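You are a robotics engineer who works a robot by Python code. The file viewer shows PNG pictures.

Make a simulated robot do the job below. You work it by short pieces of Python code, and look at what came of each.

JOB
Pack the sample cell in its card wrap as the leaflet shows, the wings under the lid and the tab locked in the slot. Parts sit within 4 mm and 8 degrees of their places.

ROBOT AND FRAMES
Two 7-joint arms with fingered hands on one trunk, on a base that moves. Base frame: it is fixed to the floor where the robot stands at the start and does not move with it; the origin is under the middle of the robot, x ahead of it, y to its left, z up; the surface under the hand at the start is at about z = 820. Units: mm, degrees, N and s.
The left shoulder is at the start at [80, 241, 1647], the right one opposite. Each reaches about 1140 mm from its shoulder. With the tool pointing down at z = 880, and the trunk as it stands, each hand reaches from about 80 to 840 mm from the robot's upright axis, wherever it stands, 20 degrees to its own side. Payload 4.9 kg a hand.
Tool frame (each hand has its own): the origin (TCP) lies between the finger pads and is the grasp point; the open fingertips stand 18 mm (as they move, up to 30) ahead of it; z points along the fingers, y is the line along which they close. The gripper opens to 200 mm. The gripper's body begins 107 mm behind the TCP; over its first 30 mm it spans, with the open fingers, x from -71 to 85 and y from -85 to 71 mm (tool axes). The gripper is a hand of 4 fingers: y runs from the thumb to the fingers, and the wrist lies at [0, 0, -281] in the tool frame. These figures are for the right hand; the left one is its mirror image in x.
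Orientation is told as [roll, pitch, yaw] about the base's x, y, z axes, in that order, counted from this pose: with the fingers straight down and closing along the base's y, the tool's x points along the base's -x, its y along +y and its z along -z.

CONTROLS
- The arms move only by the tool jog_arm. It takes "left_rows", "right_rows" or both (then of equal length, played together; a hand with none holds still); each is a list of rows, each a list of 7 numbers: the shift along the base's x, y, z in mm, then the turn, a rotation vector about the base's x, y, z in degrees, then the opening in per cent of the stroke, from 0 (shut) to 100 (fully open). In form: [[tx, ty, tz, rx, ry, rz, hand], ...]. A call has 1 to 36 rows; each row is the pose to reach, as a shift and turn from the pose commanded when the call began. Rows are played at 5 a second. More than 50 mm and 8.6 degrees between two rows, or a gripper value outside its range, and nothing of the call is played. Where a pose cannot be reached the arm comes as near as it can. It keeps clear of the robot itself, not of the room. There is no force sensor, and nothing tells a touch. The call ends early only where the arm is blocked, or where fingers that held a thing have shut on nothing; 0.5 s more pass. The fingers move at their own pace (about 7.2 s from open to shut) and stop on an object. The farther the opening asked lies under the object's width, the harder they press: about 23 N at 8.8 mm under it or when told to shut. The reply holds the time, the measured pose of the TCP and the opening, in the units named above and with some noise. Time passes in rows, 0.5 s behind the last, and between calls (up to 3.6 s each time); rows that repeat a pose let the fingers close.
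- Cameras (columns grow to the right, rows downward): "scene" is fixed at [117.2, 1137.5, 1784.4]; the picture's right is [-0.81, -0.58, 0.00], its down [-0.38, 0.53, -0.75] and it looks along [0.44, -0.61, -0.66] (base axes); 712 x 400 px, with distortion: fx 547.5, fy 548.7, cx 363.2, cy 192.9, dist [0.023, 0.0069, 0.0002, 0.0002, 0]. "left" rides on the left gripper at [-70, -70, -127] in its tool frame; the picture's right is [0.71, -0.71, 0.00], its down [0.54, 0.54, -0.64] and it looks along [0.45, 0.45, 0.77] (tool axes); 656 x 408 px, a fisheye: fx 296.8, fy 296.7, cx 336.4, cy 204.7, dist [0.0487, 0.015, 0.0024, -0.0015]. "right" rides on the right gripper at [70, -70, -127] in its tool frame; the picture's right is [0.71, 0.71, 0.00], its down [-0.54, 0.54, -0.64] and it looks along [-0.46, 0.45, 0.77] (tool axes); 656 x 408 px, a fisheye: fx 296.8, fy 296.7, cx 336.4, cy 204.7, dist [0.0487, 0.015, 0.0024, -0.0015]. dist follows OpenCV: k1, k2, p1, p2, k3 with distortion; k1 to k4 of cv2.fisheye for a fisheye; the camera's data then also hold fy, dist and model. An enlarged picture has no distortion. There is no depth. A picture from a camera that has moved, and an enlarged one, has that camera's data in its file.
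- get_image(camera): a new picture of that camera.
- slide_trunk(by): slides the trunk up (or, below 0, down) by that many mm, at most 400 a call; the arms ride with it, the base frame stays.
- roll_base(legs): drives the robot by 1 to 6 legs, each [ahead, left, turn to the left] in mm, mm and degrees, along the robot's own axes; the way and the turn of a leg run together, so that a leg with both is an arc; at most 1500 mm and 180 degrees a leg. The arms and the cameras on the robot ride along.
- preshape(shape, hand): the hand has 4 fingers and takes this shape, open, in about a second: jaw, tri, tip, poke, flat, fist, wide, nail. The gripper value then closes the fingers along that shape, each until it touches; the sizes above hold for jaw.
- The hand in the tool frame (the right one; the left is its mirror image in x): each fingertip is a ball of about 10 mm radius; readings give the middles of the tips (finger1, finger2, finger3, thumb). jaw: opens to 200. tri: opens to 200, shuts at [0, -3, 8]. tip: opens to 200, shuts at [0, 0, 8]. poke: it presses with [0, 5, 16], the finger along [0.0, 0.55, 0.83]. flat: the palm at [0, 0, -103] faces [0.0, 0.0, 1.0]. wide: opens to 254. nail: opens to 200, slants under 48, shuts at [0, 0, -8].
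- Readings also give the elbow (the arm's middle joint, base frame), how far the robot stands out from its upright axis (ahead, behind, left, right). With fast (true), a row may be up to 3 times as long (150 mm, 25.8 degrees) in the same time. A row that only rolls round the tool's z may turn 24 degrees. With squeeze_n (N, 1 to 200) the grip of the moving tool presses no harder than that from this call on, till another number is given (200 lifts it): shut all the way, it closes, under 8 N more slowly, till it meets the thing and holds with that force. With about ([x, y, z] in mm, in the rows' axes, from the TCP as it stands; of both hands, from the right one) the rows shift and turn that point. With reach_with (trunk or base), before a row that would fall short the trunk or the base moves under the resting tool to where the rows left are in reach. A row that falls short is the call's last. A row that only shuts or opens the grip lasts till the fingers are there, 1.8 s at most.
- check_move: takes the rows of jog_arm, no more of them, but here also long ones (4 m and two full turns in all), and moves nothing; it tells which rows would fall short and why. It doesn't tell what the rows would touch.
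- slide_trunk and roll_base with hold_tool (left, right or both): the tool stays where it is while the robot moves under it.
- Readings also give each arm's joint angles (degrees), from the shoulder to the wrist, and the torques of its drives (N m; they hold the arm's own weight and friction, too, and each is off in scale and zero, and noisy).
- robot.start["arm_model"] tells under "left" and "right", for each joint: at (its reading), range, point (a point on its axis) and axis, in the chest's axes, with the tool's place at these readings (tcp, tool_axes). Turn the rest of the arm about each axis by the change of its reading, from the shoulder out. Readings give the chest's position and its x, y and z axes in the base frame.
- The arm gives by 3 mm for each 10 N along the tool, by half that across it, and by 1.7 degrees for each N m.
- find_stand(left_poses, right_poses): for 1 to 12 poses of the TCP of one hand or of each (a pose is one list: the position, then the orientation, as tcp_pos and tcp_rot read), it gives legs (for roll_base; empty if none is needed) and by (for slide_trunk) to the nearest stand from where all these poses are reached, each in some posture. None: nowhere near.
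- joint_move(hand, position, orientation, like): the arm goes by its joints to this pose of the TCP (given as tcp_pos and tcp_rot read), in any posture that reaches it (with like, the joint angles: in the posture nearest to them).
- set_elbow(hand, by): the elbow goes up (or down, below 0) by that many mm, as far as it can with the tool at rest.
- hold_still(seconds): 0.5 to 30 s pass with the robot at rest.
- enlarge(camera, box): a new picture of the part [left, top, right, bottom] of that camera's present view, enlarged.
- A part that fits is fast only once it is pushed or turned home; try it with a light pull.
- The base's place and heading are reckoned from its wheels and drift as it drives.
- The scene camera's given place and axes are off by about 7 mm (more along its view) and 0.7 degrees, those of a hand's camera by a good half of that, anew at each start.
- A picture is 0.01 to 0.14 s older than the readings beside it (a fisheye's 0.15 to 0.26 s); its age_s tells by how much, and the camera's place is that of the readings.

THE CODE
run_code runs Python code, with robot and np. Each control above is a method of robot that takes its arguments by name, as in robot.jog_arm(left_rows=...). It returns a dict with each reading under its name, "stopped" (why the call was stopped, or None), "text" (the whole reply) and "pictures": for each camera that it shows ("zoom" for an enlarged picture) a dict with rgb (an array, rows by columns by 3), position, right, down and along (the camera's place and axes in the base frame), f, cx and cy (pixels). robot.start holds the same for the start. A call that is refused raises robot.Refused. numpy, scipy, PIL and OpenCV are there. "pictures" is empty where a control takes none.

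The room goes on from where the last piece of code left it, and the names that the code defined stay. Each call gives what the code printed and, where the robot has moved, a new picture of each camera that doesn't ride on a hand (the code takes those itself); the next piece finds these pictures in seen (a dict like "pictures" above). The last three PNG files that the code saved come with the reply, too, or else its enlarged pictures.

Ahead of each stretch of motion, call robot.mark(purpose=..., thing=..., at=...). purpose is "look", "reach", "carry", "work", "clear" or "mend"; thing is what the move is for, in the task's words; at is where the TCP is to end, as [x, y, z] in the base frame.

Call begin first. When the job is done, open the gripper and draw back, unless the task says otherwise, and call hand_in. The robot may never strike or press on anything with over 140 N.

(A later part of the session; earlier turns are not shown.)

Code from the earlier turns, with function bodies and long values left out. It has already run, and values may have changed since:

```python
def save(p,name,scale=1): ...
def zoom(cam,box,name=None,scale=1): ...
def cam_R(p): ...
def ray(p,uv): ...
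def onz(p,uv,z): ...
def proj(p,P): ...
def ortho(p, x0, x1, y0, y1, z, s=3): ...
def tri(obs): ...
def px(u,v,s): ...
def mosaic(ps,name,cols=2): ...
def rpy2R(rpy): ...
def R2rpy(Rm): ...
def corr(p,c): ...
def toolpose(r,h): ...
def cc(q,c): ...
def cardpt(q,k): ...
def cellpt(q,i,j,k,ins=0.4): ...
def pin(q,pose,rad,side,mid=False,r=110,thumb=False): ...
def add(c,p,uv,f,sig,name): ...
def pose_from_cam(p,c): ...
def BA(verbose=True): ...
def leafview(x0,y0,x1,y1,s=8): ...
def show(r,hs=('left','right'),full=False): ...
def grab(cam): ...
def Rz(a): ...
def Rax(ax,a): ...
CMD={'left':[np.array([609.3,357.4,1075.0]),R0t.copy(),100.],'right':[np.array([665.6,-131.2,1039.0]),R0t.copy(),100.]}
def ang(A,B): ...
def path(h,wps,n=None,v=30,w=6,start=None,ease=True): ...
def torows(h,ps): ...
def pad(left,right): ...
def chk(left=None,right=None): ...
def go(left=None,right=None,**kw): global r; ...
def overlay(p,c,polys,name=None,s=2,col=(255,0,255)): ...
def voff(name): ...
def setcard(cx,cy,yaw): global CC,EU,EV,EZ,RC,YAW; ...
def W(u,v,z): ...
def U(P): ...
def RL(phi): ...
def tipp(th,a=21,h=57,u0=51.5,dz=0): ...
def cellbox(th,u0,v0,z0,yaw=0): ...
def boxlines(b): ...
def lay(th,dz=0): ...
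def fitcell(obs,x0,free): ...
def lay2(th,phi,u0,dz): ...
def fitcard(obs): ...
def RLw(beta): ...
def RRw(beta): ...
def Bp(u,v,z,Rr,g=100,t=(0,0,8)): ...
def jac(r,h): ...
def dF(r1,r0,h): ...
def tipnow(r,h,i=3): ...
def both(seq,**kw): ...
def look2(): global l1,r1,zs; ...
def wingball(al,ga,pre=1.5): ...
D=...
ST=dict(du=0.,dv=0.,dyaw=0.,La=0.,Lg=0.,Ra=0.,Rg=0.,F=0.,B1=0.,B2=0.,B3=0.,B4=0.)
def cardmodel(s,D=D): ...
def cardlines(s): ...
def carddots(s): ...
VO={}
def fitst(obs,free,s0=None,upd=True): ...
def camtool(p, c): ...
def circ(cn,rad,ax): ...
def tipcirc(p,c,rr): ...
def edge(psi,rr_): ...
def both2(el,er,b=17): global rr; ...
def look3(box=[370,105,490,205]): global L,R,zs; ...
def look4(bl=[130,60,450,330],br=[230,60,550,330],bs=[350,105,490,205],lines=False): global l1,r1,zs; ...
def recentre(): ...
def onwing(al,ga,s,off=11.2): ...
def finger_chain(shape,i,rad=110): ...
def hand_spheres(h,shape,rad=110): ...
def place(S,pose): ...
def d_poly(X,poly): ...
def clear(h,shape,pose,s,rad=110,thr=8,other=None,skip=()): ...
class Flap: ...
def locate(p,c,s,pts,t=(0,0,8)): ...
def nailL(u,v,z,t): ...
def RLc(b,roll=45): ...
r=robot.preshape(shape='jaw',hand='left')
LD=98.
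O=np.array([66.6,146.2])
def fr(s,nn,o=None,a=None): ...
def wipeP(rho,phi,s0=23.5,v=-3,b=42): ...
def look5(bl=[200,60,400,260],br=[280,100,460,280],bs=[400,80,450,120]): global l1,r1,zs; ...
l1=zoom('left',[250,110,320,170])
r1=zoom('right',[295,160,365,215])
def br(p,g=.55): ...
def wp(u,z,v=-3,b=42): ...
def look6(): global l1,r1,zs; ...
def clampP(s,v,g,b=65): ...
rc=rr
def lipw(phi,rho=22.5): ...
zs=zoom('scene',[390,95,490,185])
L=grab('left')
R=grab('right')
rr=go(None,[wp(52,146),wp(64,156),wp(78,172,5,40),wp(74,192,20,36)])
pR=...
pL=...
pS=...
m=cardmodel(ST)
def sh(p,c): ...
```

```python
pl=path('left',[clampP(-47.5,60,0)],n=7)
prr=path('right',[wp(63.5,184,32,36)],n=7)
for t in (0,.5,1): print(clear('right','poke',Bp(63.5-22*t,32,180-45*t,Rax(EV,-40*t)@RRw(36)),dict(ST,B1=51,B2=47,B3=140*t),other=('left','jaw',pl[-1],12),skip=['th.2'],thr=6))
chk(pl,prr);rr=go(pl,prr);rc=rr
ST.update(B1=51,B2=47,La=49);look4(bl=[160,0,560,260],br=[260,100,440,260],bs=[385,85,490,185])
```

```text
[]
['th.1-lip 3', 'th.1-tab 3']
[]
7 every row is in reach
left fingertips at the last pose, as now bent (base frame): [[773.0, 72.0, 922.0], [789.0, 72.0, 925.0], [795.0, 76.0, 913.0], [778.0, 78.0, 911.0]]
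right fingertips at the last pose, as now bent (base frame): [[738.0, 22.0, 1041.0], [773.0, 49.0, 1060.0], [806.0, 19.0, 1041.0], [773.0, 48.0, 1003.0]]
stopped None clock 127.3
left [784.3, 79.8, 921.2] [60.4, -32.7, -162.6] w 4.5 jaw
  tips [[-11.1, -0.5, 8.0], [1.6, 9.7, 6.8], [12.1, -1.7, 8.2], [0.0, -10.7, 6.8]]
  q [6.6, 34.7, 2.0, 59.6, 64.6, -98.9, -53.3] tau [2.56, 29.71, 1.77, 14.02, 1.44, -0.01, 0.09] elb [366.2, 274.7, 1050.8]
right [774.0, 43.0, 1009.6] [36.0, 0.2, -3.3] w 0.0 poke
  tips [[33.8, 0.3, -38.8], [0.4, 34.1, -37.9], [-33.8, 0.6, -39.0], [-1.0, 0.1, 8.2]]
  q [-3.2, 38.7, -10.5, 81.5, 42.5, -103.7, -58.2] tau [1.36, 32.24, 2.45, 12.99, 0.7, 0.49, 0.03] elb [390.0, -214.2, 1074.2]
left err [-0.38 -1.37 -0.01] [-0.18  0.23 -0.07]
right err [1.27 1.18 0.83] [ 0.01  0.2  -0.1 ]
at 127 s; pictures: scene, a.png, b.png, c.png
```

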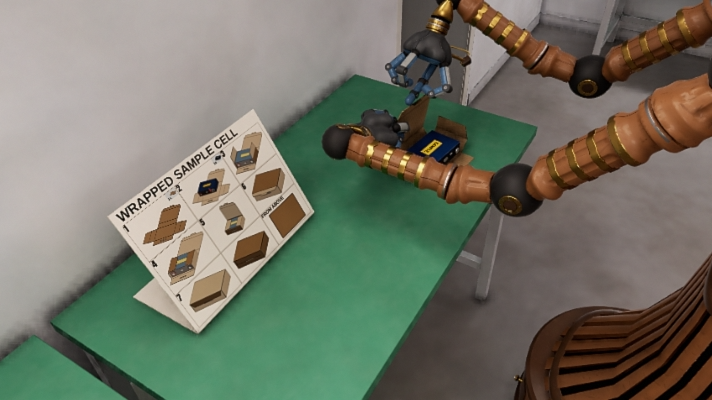

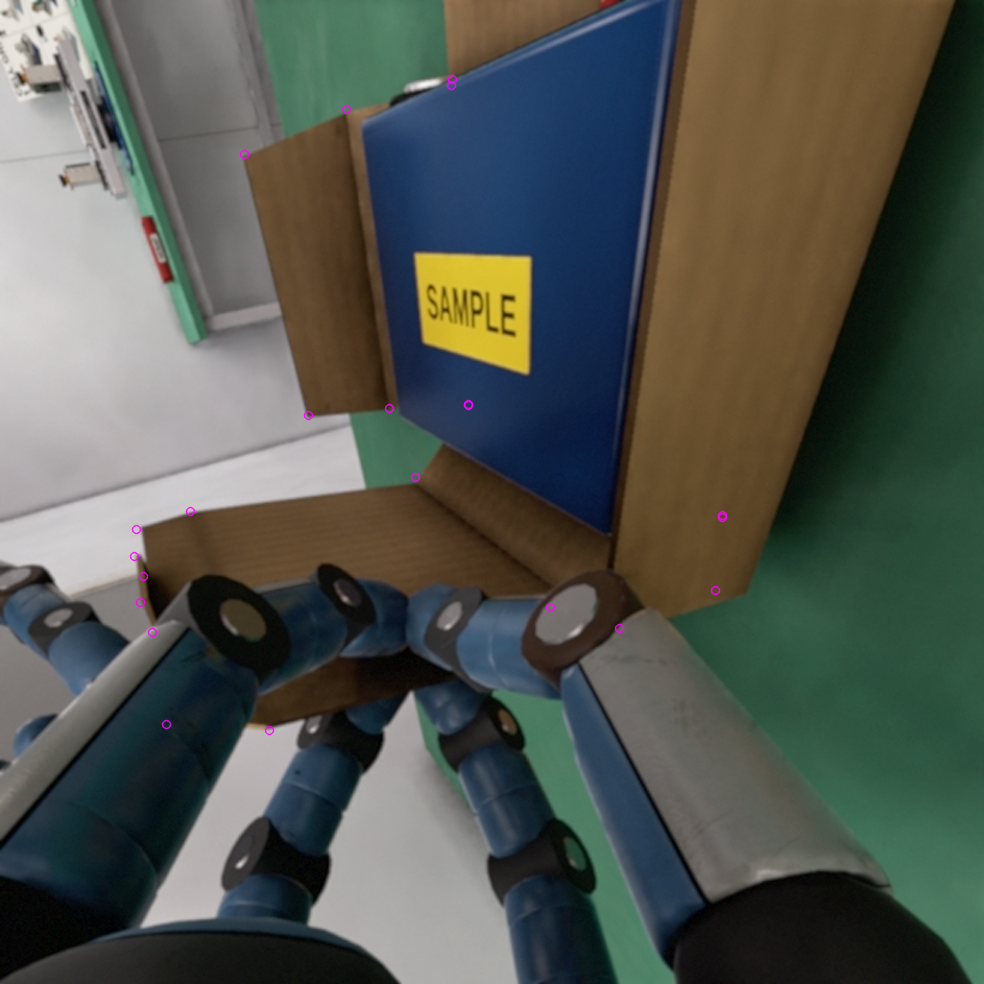

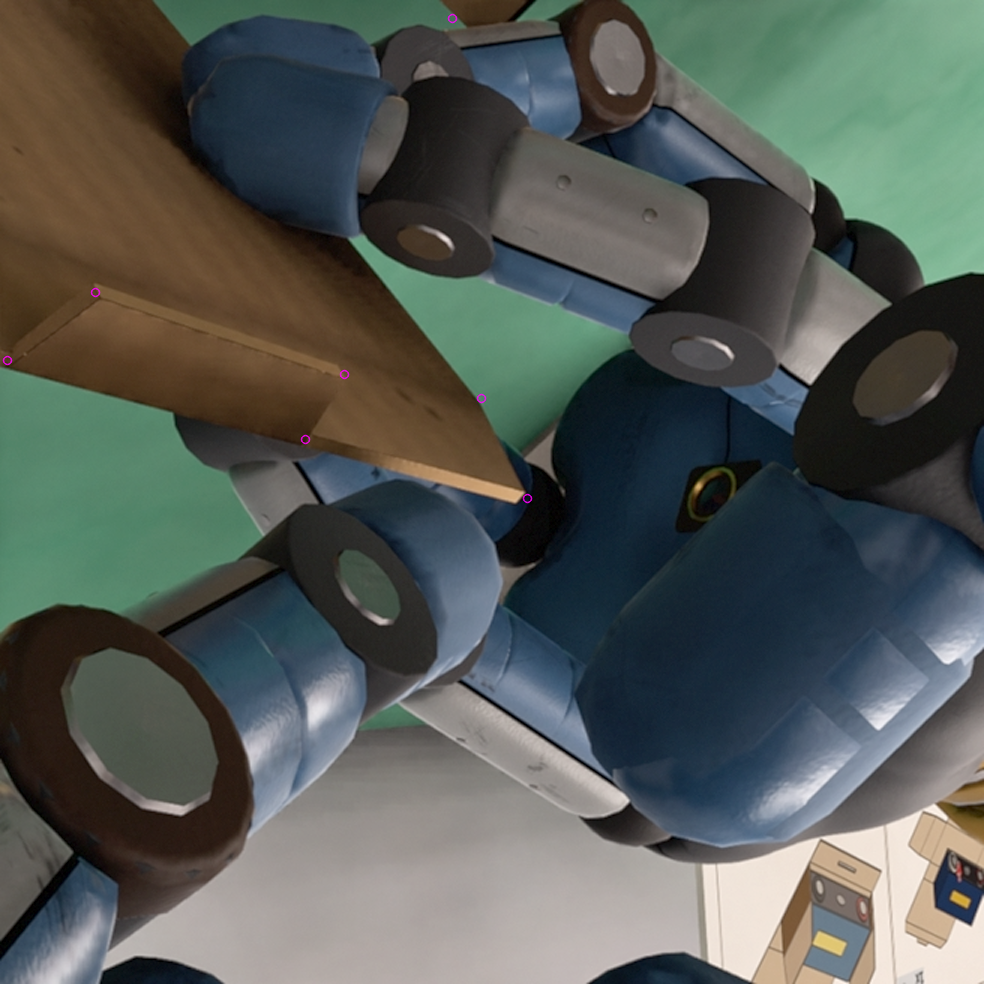

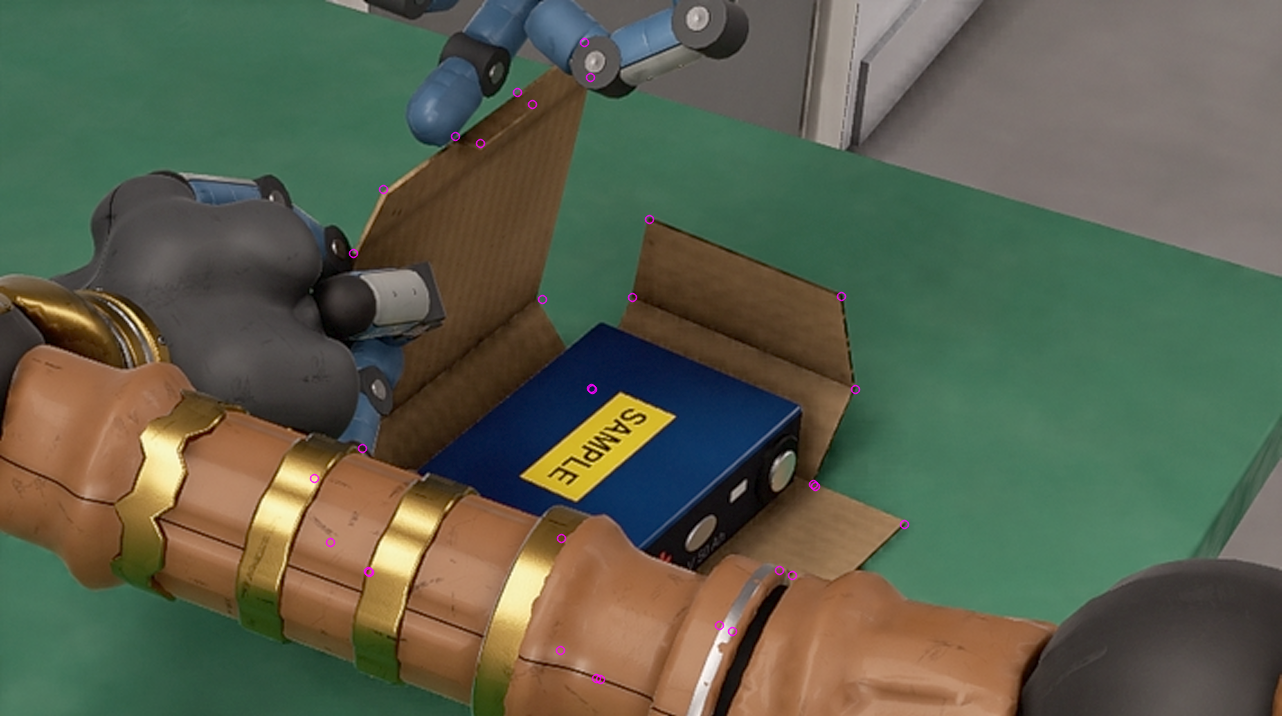

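```python
import inspect
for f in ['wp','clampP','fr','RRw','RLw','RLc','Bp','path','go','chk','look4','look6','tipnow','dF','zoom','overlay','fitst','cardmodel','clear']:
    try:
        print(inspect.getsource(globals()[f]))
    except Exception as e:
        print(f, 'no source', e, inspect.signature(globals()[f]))
print(ST, CMD)
```

```text
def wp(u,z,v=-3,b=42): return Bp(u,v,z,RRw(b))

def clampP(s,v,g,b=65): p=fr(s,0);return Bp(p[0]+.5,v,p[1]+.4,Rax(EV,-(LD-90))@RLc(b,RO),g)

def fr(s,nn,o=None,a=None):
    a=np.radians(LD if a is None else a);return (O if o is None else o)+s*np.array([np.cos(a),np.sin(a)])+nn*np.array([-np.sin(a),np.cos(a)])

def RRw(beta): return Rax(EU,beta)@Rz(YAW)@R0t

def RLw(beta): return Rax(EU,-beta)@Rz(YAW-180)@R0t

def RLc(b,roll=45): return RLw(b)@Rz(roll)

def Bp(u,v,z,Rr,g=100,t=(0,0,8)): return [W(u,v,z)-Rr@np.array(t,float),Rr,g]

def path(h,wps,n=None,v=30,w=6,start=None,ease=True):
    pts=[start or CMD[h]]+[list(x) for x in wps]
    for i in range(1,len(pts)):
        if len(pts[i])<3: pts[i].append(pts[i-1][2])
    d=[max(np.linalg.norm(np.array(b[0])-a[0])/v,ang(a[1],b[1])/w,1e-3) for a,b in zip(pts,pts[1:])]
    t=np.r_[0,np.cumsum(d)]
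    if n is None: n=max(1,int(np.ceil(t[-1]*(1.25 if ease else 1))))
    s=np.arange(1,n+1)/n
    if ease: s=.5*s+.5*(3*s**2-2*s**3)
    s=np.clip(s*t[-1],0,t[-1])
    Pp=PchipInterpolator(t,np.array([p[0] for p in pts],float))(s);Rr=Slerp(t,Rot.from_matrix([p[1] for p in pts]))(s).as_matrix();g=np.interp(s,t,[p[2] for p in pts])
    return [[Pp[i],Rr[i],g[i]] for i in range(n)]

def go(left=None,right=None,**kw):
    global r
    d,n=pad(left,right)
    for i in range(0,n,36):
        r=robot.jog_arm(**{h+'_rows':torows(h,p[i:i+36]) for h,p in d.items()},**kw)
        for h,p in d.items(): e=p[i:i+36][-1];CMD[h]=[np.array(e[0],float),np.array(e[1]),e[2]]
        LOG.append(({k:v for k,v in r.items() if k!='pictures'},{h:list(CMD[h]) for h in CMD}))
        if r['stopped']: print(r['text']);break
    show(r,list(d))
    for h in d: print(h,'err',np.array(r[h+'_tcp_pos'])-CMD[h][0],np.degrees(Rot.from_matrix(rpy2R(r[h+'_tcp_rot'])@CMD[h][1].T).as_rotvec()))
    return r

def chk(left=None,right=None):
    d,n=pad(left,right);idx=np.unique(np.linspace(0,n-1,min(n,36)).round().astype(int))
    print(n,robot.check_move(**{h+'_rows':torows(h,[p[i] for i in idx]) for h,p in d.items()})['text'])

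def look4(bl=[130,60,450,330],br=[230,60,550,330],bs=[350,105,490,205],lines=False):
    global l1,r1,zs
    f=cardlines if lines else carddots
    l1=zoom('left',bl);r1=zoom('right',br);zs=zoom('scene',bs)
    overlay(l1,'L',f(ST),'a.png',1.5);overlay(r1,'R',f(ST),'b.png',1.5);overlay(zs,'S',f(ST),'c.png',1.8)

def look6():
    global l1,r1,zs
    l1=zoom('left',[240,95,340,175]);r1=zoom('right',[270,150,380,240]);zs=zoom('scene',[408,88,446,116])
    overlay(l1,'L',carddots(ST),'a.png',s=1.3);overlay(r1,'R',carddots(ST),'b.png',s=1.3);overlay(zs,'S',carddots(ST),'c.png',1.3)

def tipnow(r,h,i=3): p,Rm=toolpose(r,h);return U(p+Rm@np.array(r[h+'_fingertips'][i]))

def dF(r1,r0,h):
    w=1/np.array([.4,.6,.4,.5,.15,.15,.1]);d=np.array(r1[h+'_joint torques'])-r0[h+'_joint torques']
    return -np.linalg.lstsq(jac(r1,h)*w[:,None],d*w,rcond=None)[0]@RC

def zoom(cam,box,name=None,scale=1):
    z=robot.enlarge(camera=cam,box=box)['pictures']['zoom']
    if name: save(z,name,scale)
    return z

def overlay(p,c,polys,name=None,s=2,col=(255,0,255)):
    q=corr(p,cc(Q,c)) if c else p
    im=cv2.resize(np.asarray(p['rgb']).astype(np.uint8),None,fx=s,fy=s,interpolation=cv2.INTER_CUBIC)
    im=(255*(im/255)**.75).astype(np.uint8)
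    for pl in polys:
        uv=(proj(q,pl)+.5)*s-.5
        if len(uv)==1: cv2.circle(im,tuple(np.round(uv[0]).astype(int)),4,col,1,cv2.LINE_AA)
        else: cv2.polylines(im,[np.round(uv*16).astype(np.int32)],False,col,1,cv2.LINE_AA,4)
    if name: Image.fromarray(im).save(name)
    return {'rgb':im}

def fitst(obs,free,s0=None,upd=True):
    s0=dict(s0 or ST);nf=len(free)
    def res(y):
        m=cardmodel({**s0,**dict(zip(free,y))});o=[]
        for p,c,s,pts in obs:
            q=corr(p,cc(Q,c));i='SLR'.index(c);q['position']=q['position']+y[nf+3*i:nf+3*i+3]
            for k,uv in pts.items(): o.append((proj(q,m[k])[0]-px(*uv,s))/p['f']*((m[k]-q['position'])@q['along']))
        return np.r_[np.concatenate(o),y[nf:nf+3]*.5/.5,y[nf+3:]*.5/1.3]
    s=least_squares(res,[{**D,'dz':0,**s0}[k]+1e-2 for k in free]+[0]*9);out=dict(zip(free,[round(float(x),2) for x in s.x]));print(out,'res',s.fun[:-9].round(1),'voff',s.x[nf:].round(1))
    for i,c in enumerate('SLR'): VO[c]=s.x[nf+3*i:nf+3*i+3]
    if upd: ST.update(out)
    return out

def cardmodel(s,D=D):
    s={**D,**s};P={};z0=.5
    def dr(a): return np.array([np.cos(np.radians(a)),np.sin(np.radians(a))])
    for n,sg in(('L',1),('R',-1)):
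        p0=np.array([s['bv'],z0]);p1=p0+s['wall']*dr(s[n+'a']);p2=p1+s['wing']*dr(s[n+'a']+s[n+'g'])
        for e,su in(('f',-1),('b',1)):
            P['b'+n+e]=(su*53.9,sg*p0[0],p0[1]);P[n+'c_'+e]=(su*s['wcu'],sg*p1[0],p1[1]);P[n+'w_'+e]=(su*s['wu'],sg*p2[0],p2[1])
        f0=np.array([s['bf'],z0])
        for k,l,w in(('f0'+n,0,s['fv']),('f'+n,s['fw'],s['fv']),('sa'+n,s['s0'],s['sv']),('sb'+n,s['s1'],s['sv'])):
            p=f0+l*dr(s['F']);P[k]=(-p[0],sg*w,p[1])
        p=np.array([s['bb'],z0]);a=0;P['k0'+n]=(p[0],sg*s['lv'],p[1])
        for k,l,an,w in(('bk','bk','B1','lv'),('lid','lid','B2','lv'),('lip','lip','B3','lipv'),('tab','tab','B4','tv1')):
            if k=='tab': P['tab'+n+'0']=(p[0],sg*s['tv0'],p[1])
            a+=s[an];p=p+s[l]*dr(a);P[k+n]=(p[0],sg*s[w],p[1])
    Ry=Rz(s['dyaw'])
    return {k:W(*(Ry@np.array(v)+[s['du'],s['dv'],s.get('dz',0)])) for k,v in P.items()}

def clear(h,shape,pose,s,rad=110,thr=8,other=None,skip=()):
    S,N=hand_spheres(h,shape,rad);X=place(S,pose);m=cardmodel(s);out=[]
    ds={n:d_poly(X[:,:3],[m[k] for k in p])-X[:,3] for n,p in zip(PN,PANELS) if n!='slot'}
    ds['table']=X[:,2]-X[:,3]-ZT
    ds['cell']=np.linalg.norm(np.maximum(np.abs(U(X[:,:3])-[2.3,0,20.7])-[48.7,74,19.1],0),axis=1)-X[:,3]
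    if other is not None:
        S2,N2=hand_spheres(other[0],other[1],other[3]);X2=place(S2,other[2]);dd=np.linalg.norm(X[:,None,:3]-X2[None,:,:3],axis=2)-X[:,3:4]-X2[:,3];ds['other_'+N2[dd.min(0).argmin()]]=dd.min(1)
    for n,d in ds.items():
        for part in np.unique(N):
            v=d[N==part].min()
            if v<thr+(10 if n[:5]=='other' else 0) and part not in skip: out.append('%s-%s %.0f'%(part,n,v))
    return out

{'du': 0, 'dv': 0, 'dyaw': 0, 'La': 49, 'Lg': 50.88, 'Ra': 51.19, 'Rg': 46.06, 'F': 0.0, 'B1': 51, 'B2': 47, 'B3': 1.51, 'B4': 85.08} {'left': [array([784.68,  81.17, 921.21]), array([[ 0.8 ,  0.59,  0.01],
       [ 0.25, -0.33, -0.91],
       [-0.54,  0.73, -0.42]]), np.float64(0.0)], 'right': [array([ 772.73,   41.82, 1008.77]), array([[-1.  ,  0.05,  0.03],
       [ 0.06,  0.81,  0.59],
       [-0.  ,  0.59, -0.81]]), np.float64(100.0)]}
at 127 s; pictures: none, as the robot has not moved
```

```python
zs=zoom('scene',[340,60,520,200],'a.png',1.6)
l1=robot.get_image(camera='left')['pictures']['left'];r1=robot.get_image(camera='right')['pictures']['right']
overlay(l1,'L',carddots(ST),'b.png',1.8);overlay(r1,'R',carddots(ST),'c.png',1.8)
print(D)
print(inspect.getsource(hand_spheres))
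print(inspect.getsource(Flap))
print(r['text'])
```

```text
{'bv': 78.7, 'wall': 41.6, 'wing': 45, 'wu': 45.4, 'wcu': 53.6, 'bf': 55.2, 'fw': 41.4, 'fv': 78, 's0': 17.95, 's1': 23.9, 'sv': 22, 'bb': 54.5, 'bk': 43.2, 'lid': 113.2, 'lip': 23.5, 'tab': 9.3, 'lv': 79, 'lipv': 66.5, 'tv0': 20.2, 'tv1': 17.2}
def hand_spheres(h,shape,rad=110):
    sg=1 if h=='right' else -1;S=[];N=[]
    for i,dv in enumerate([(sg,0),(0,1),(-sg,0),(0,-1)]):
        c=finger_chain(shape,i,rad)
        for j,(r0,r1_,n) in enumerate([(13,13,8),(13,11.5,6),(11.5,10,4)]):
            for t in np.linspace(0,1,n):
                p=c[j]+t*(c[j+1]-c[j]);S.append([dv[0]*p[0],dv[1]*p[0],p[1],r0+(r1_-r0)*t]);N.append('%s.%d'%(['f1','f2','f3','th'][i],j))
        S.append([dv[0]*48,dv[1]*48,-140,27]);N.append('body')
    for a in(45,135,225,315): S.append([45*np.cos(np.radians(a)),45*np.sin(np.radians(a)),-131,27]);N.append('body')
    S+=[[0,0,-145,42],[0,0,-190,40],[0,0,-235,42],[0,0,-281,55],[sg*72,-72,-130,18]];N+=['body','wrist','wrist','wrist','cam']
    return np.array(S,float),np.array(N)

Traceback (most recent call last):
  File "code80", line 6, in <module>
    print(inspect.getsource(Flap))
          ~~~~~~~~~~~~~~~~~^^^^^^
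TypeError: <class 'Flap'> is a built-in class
at 127 s; pictures: a.png, b.png, c.png
```

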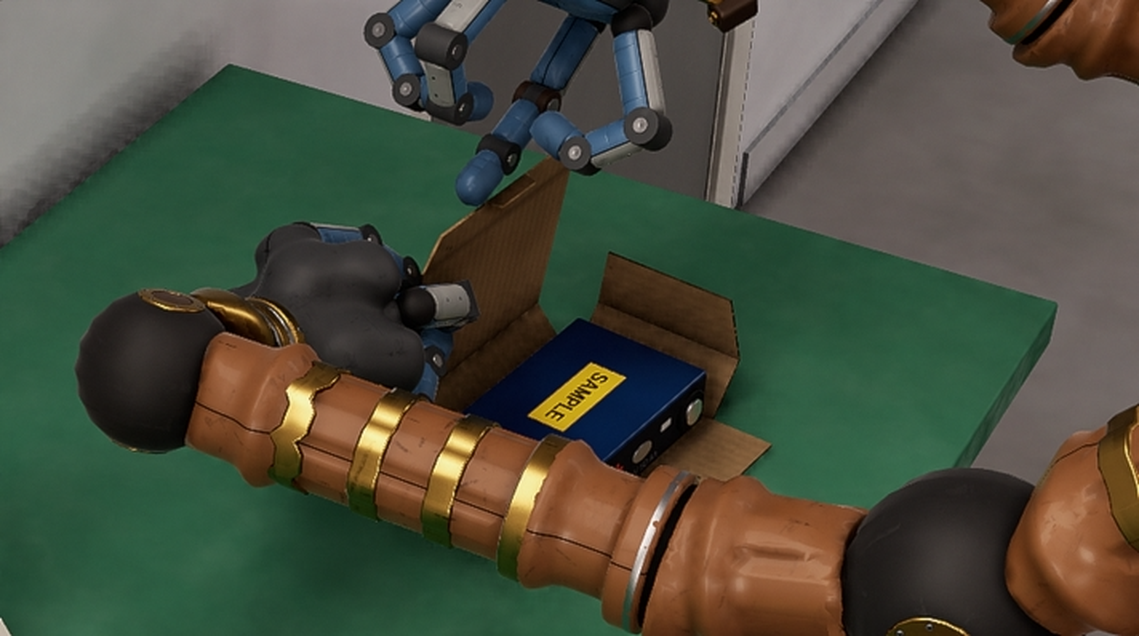

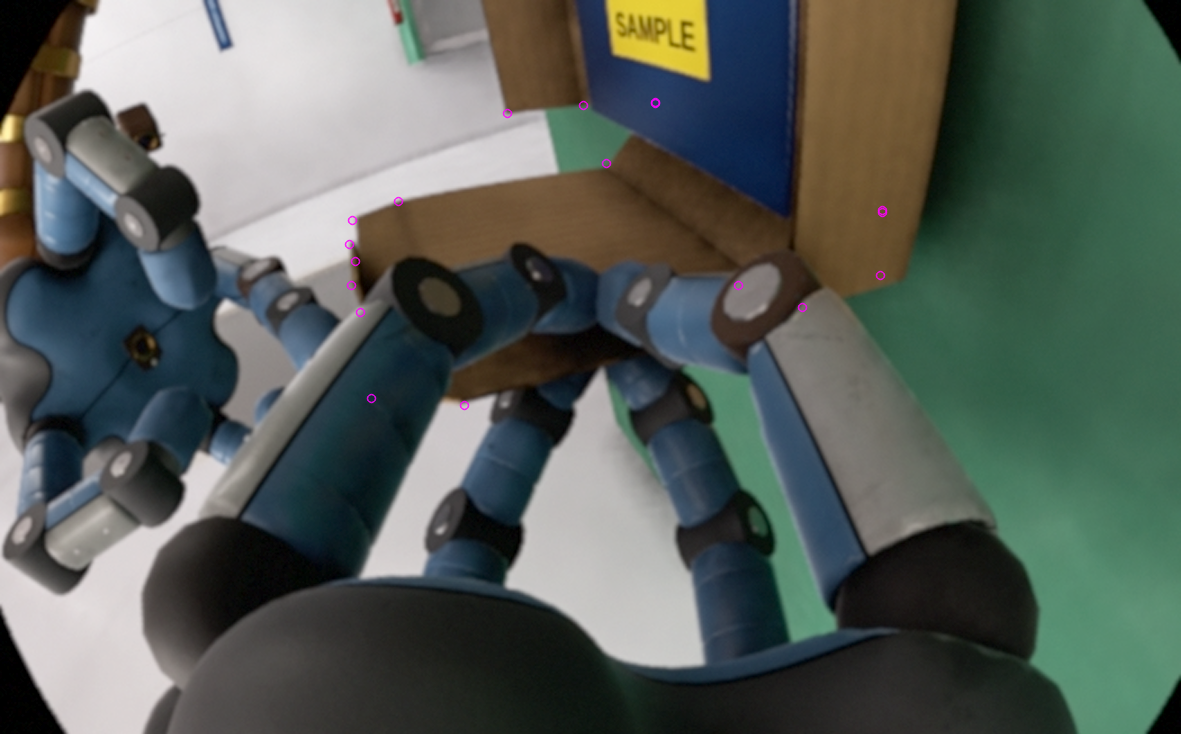

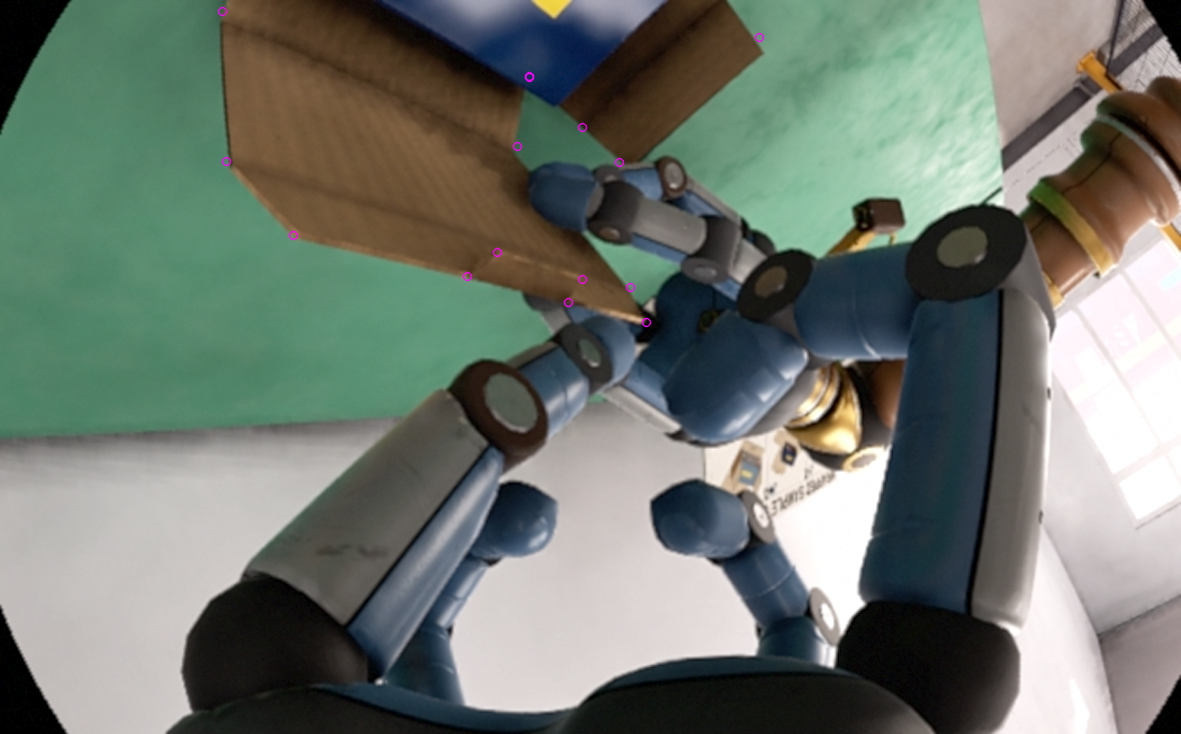

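```python
def lipP(th,t,give,v=32,b=36):
    E=O+23.3*np.array([np.cos(np.radians(98+th)),np.sin(np.radians(98+th))]);C=fr(-47.5,0)
    d=(C-E)/np.linalg.norm(C-E);p=E+10.4*np.array([-np.sin(np.radians(t)),np.cos(np.radians(t))])+give*d
    return Bp(p[0],v,p[1],Rax(EV,-t)@RRw(b))
print(O,LD)
for th,t,g in[(0,0,0),(5,0,5),(20,2,7),(40,6,7),(65,12,6),(90,22,6),(115,34,6),(138,48,6)]:
    p=lipP(th,t,g);print(th,U(p[0]+p[1]@[0,0,8]),clear('right','poke',p,{**ST,'B3':th},other=('left','jaw',CMD['left'],11),skip=('th.2',)))
P1=path('right',[lipP(5,0,5),lipP(20,2,7),lipP(40,6,7)],n=9)
chk(right=P1+path('right',[lipP(65,12,6),lipP(90,22,6),lipP(115,34,6),lipP(138,48,6)],n=14,start=P1[-1]))
```

```text
[ 66.6 146.2] 98.0
0 [ 63.36  32.   179.67] ['th.1-lip 6', 'th.1-tab 6']
5 [ 62.2   32.   174.37] ['th.1-lip 1', 'th.1-tab 1']
20 [ 57.06  32.   170.39] ['th.1-lip -0', 'th.1-tab -0']
40 [ 50.7   32.   165.59] ['th.1-lip -0', 'th.1-tab -0']
65 [ 44.99  32.   157.9 ] ['th.1-lip 1', 'th.1-tab 1']
90 [ 43.    32.   147.63] ['th.1-lip 0', 'th.1-tab 0']
115 [ 44.88  32.   137.36] ['th.1-lip 0', 'th.1-tab 0']
138 [ 49.31  32.   128.95] ['th.1-lip 0', 'th.1-tab 0']
23 every row is in reach
right fingertips at the last pose, as now bent (base frame): [[706.0, 24.0, 948.0], [717.0, 52.0, 986.0], [752.0, 22.0, 999.0], [759.0, 49.0, 948.0]]
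at 127 s; pictures: scene
```

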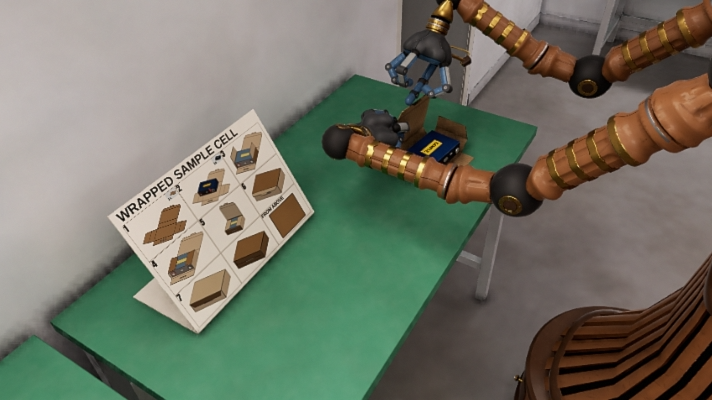

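```python
robot.mark(purpose='work',thing='lip of the lid (crease it)',at=list(map(float,lipP(138,48,6)[0])))
r0=r
r=go(right=P1)
print(tipnow(r,'right'),dF(r,r0,'right'),dF(r,r0,'left'))
ST['B3']=40
l1=zoom('left',[150,70,370,240]);r1=zoom('right',[110,60,400,250]);zs=zoom('scene',[395,80,475,150])
overlay(l1,'L',carddots(ST),'a.png',s=1.4);overlay(r1,'R',carddots(ST),'b.png',s=1.4);overlay(zs,'S',carddots(ST),'c.png',1.4)
```

```text
stopped None clock 129.6
right [759.8, 43.4, 994.7] [36.1, -6.1, -3.3] w 0.0 poke
  tips [[33.8, 0.3, -38.8], [0.4, 34.1, -37.9], [-33.8, 0.6, -39.0], [-0.3, 2.8, 7.1]]
  q [-2.6, 33.3, -11.7, 88.6, 39.7, -99.9, -60.7] tau [0.57, 25.05, 1.74, 9.93, 0.25, -0.03, -0.1] elb [357.0, -220.9, 1044.8]
right err [0.53 0.83 4.37] [ 0.09 -0.11 -0.09]
[ 51.25  34.6  172.37] [ 0.01 -1.52  7.86] [-1.32  0.38 -7.66]
at 130 s; pictures: scene, a.png, b.png, c.png
```

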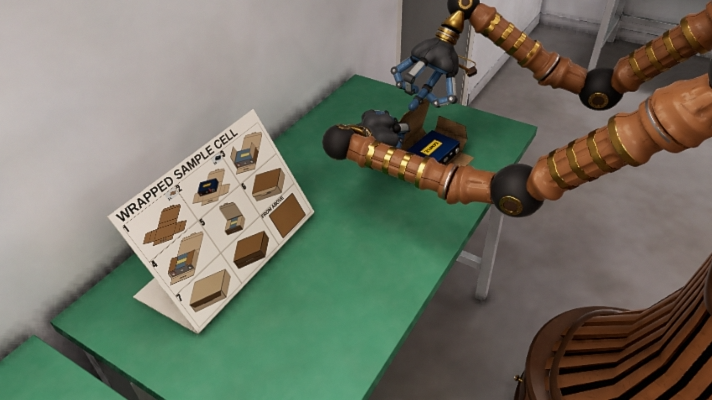

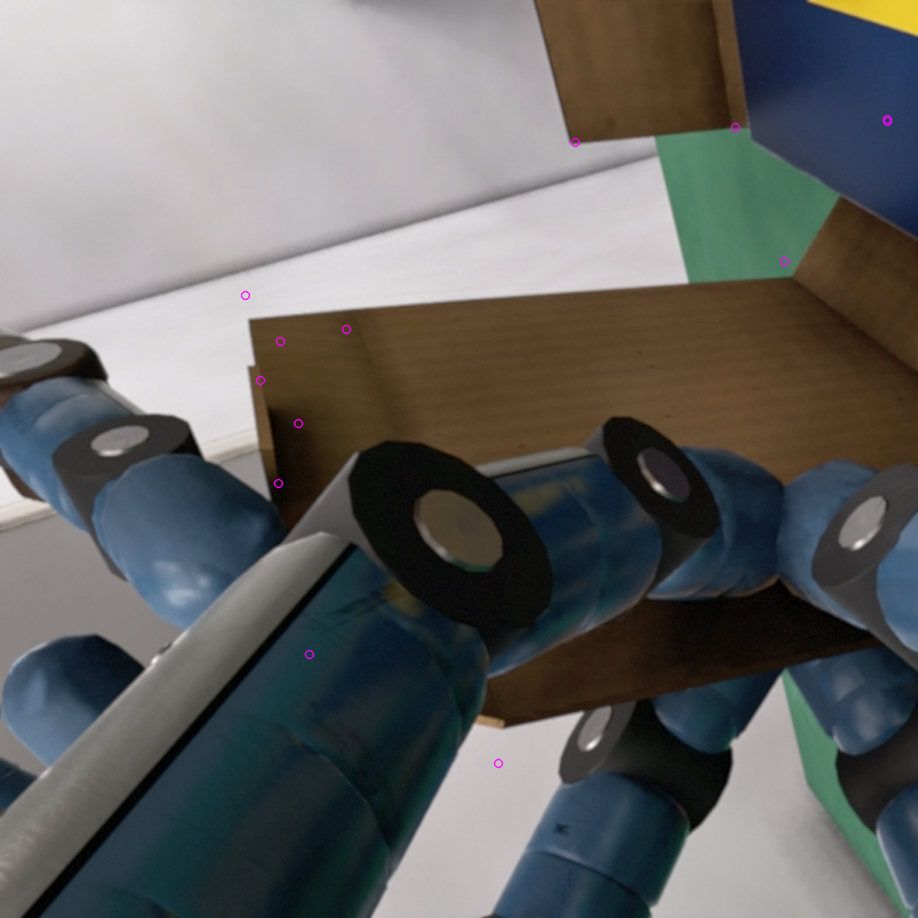

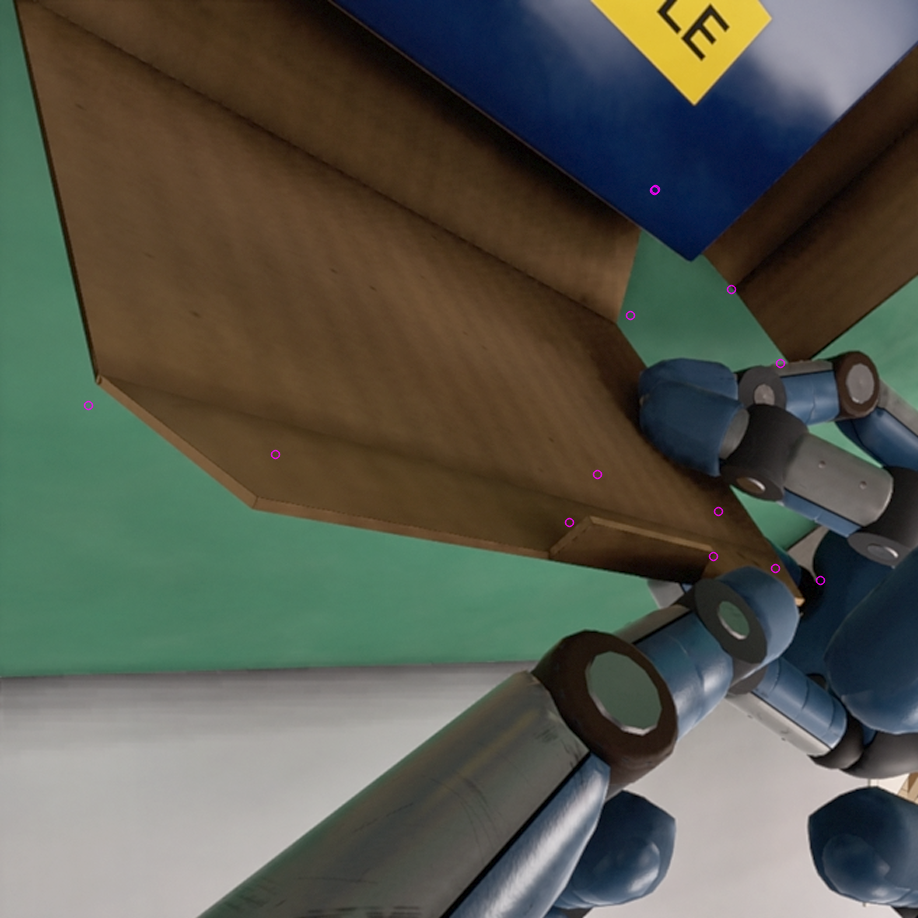

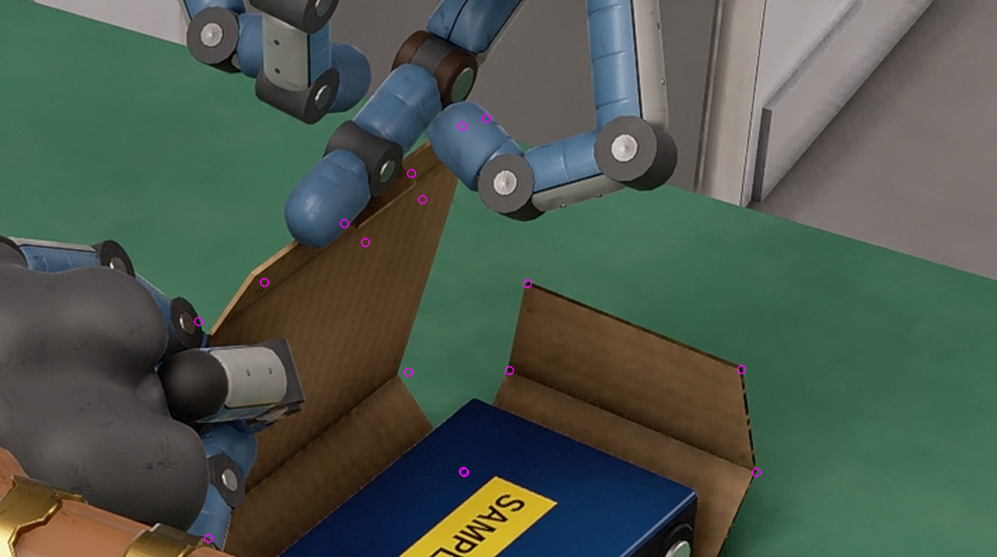

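```python
fitst([(l1,'L',1.4,{'lipR':(249,319),'lidR':(348,311),'bkR':(792,277),'lidL':(503,726),'Rw_b':(570,143)}),
(r1,'R',1.4,{'lipR':(255,501),'lidR':(98,379),'bkL':(617,323),'tabR':(591,520),'tabR0':(552,555),'lipL':(799,601)}),
(zs,'S',1.4,{'lipL':(252,273),'lidL':(211,335),'bkR':(398,374),'Rw_b':(528,284),'Rw_f':(743,370),'Rc_f':(756,472)})],['du','dv','dyaw','B1','B2','B3'],upd=False)
```

```text
{'du': 0.57, 'dv': -0.42, 'dyaw': 0.0, 'B1': 44.48, 'B2': 57.59, 'B3': 9.28} res [-1.3  0.4  1.1 -0.4 -0.5 -0.9  1.1  0.4 -0.2  0.5  0.4  0.3 -0.1 -0.4 -0.1 -0.3 -0.3 -0.1 -0.6  0.1  0.8  0.   0.4  0.2 -0.8  0.5  0.8  0.6 -0.1 -0.4 -0.6 -0.7 -0.
 -0.4] voff [ 0.4  0.1  0.1 -0.1  0.8 -1.4 -2.5 -1.1 -0.6]
at 130 s; pictures: none, as the robot has not moved
```

```python
O2=np.array([62.5,142.]);C2=np.array([72.5,95.])
def lipQ(a,t,give,v=32,b=36,off=10):
    E=O2+23.3*np.array([np.cos(np.radians(a)),np.sin(np.radians(a))])
    d=(C2-E)/np.linalg.norm(C2-E);p=E+10*np.array([-np.sin(np.radians(t+off)),np.cos(np.radians(t+off))])+give*d
    return Bp(p[0],v,p[1],Rax(EV,-t)@RRw(b))
r=go(right=path('right',[lipQ(135,8,7.5),lipQ(160,13,7)],n=6))
print(tipnow(r,'right'),dF(r,r0,'right'),dF(r,r0,'left'))
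ST.update(B1=44.5,B2=57.6,B3=55)
def look7():
    global l1,r1,zs
    l1=zoom('left',[150,70,370,240]);r1=zoom('right',[110,60,400,250]);zs=zoom('scene',[395,80,475,150])
    overlay(l1,'L',carddots(ST),'a.png',s=1.4);overlay(r1,'R',carddots(ST),'b.png',s=1.4);overlay(zs,'S',carddots(ST),'c.png',1.4)
look7()
```

```text
stopped None clock 131.3
right [748.6, 45.7, 980.2] [36.4, -12.9, -3.0] w 0.0 poke
  tips [[33.8, 0.3, -38.8], [0.4, 34.1, -37.9], [-33.8, 0.6, -39.0], [0.1, -6.1, 11.5]]
  q [-1.9, 28.0, -12.9, 94.8, 36.8, -95.4, -64.1] tau [3.7, 25.65, 2.62, 11.11, -0.64, 0.36, -0.09] elb [324.7, -222.1, 1019.8]
right err [0.58 2.5  2.47] [0.39 0.08 0.29]
[ 41.96  31.75 149.33] [-2.75  1.14  7.21] [ 1.   -0.63 -5.76]
at 132 s; pictures: scene, a.png, b.png, c.png
```

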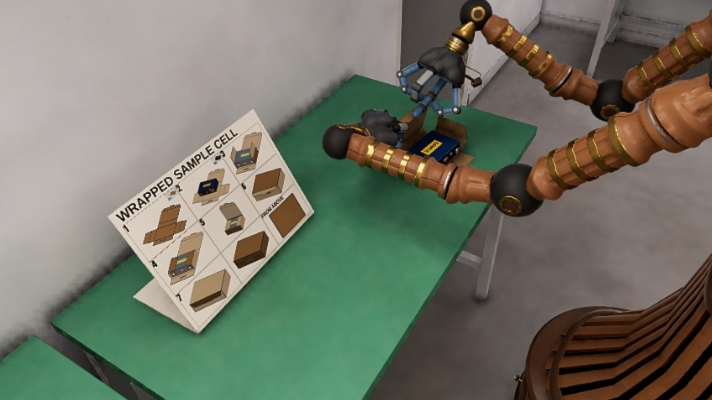

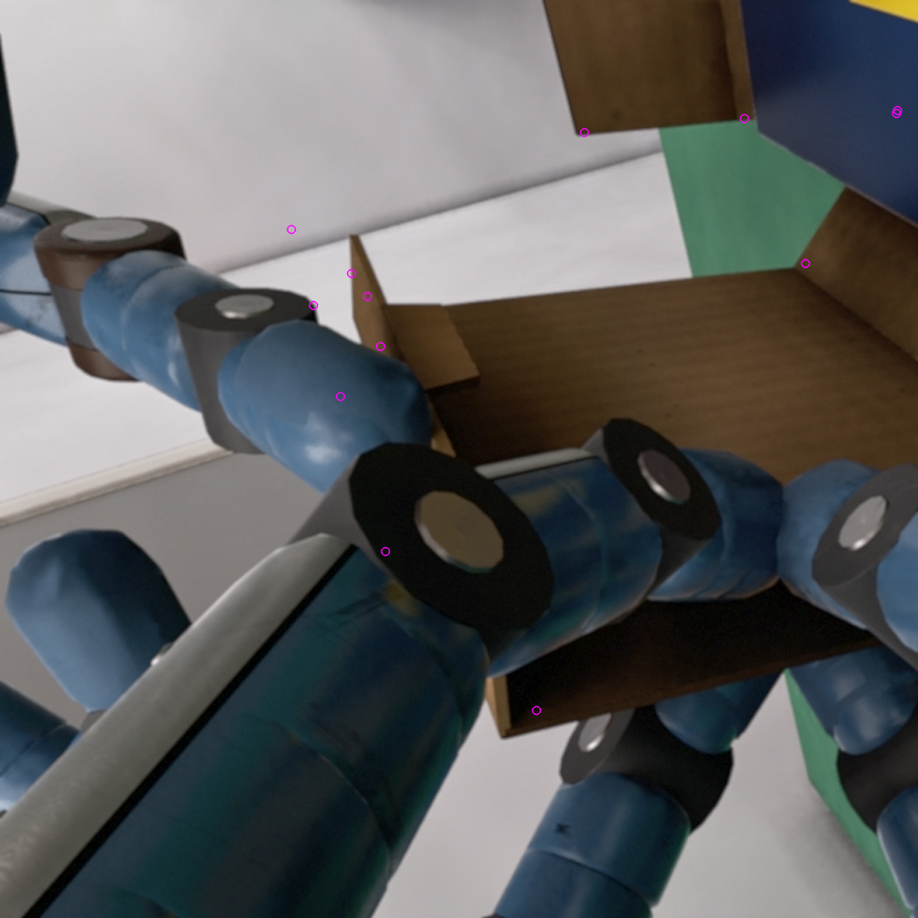

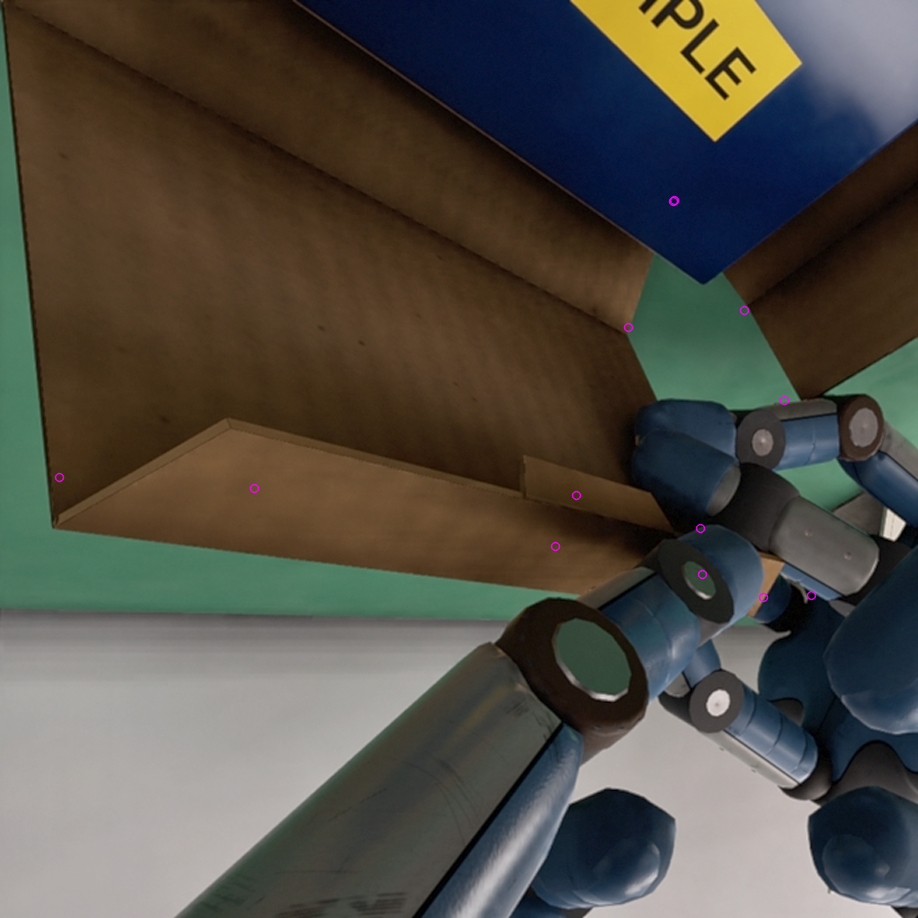

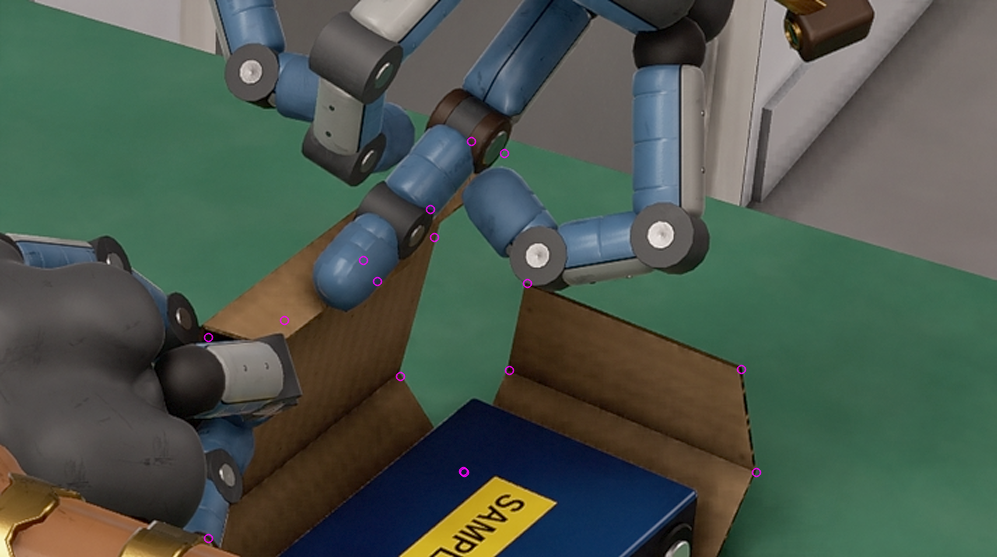

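```python
o=fitst([(l1,'L',1.4,{'lipR':(354,236),'bkR':(797,268),'lidL':(506,734),'Rw_b':(578,134),'tabL':(478,381)}),
(r1,'R',1.4,{'lipR':(229,423),'lidR':(55,522),'bkL':(626,331),'tabR':(524,456),'tabR0':(524,495),'lipL':(783,561)}),
(zs,'S',1.4,{'lidL':(204,325),'bkR':(400,374),'Rw_b':(528,284),'Rw_f':(743,370),'Rc_f':(756,472)})],['du','dv','dyaw','B1','B2','B3','B4'],s0={**ST,'B3':85},upd=False)
m=cardmodel({**ST,**o})
for k in['bkL','lidL','lipL','tabL']: print(k,U(m[k]))
for i in range(4): print(tipnow(r,'left',i))
print(r['text'])
```

```text
{'du': 0.02, 'dv': -0.81, 'dyaw': 0.34, 'B1': 46.3, 'B2': 52.96, 'B3': 95.26, 'B4': 86.53} res [-0.3 -0.6 -0.6 -0.9  1.4  0.8 -0.1  1.  -0.1 -0.4  0.1 -0.2 -0.6 -0.3  1.   0.6 -0.3  0.4 -0.1 -0.1  0.1 -0.5 -1.1  1.1  0.9  0.3 -0.1 -0.4 -0.3 -0.9  0.3 -0.6] voff [ 0.4  0.   0.3 -0.5  0.7 -1.7 -2.3 -1.  -0.3]
bkL [83.9  78.69 31.73]
lidL [ 65.68  78.58 143.46]
lipL [ 43.01  65.95 137.57]
tabL [ 45.08  16.66 128.44]
[ 63.78  55.4  102.93]
[ 78.85  56.12 104.91]
[81.61 62.03 89.8 ]
[65.72 61.63 90.14]
clock: 131.3
left_tcp_pos: [784.0, 79.3, 919.3]
left_tcp_rot: [60.3, -32.7, -162.4]
left_width: 4.5
left_shape: jaw
left_fingertips: [[-11.0, -1.1, 7.7], [0.0, 9.4, 7.1], [12.1, -1.7, 8.2], [-0.7, -11.1, 7.5]]
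left_joint angles: [6.6, 34.7, 2.0, 59.5, 64.5, -98.7, -53.3]
left_joint torques: [3.2, 33.19, 2.33, 15.28, 2.95, -0.22, 0.06]
left_elbow: [366.2, 274.7, 1050.8]
right_tcp_pos: [748.6, 45.7, 980.2]
right_tcp_rot: [36.4, -12.9, -3.0]
right_width: 0.0
right_shape: poke
right_fingertips: [[33.8, 0.3, -38.8], [0.4, 34.1, -37.9], [-33.8, 0.6, -39.0], [0.1, -6.1, 11.5]]
right_joint angles: [-1.9, 28.0, -12.9, 94.8, 36.8, -95.4, -64.1]
right_joint torques: [3.7, 25.65, 2.62, 11.11, -0.64, 0.36, -0.09]
right_elbow: [324.7, -222.1, 1019.8]
right joints allow a turn about the tool's z of: [320.0, -120.0]
trunk travel left (down, up): [-414.0, 426.0]
robot x, y, heading: [1.0, 2.2, 0.1]
stands out: [855.0, 300.0, 394.0, 321.0]
chest position: [6.5, 0.7, 1396.3]
chest axes: [[1.0, 0.0001, -0.0049], [-0.0001, 1.0, -0.0005], [0.0049, 0.0005, 1.0]]
at 132 s; pictures: none, as the robot has not moved
```

```python
ST.update(o)
def tp(u,z,t,v=32,b=36): return Bp(u,v,z,Rax(EV,-t)@RRw(b))
print(clear('left','jaw',CMD['left'],{**ST,'B3':140},rad=11))
print(clear('right','poke',tp(46.5,133.5,48),{**ST,'B3':140},other=('left','jaw',CMD['left'],11)))
r=go(right=path('right',[tp(42,142.5,30),tp(46.5,133.5,48)],n=8))
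print(tipnow(r,'right'),dF(r,r0,'right'),dF(r,r0,'left'))
ST['B3']=138
look7()
```

```text
['f1.1-lid -6', 'f1.2-lid -6', 'f2.1-lid -3', 'f2.2-lid -3', 'f3.1-lid -2', 'f3.2-lid -3', 'th.1-lid -3', 'th.2-lid -5', 'f1.1-lip 2', 'f1.2-lip 4']
['th.1-lip 8', 'th.2-lip 1', 'th.2-tab 5']
stopped None clock 133.8
right [748.7, 43.8, 962.8] [36.1, -48.2, -3.1] w 0.0 poke
  tips [[33.8, 0.3, -38.8], [0.4, 34.1, -37.9], [-33.8, 0.6, -39.0], [0.2, 5.9, 5.4]]
  q [-0.2, 10.2, -16.4, 107.5, 25.2, -63.7, -85.5] tau [3.03, 15.61, 1.24, 7.66, -1.1, 0.58, -0.13] elb [199.5, -227.7, 966.6]
right err [-2.25  0.76  6.67] [ 0.06 -0.2   0.17]
[ 39.91  35.88 143.76] [-6.9  -2.13 12.89] [ 6.91  1.84 -7.63]
at 134 s; pictures: scene, a.png, b.png, c.png
```

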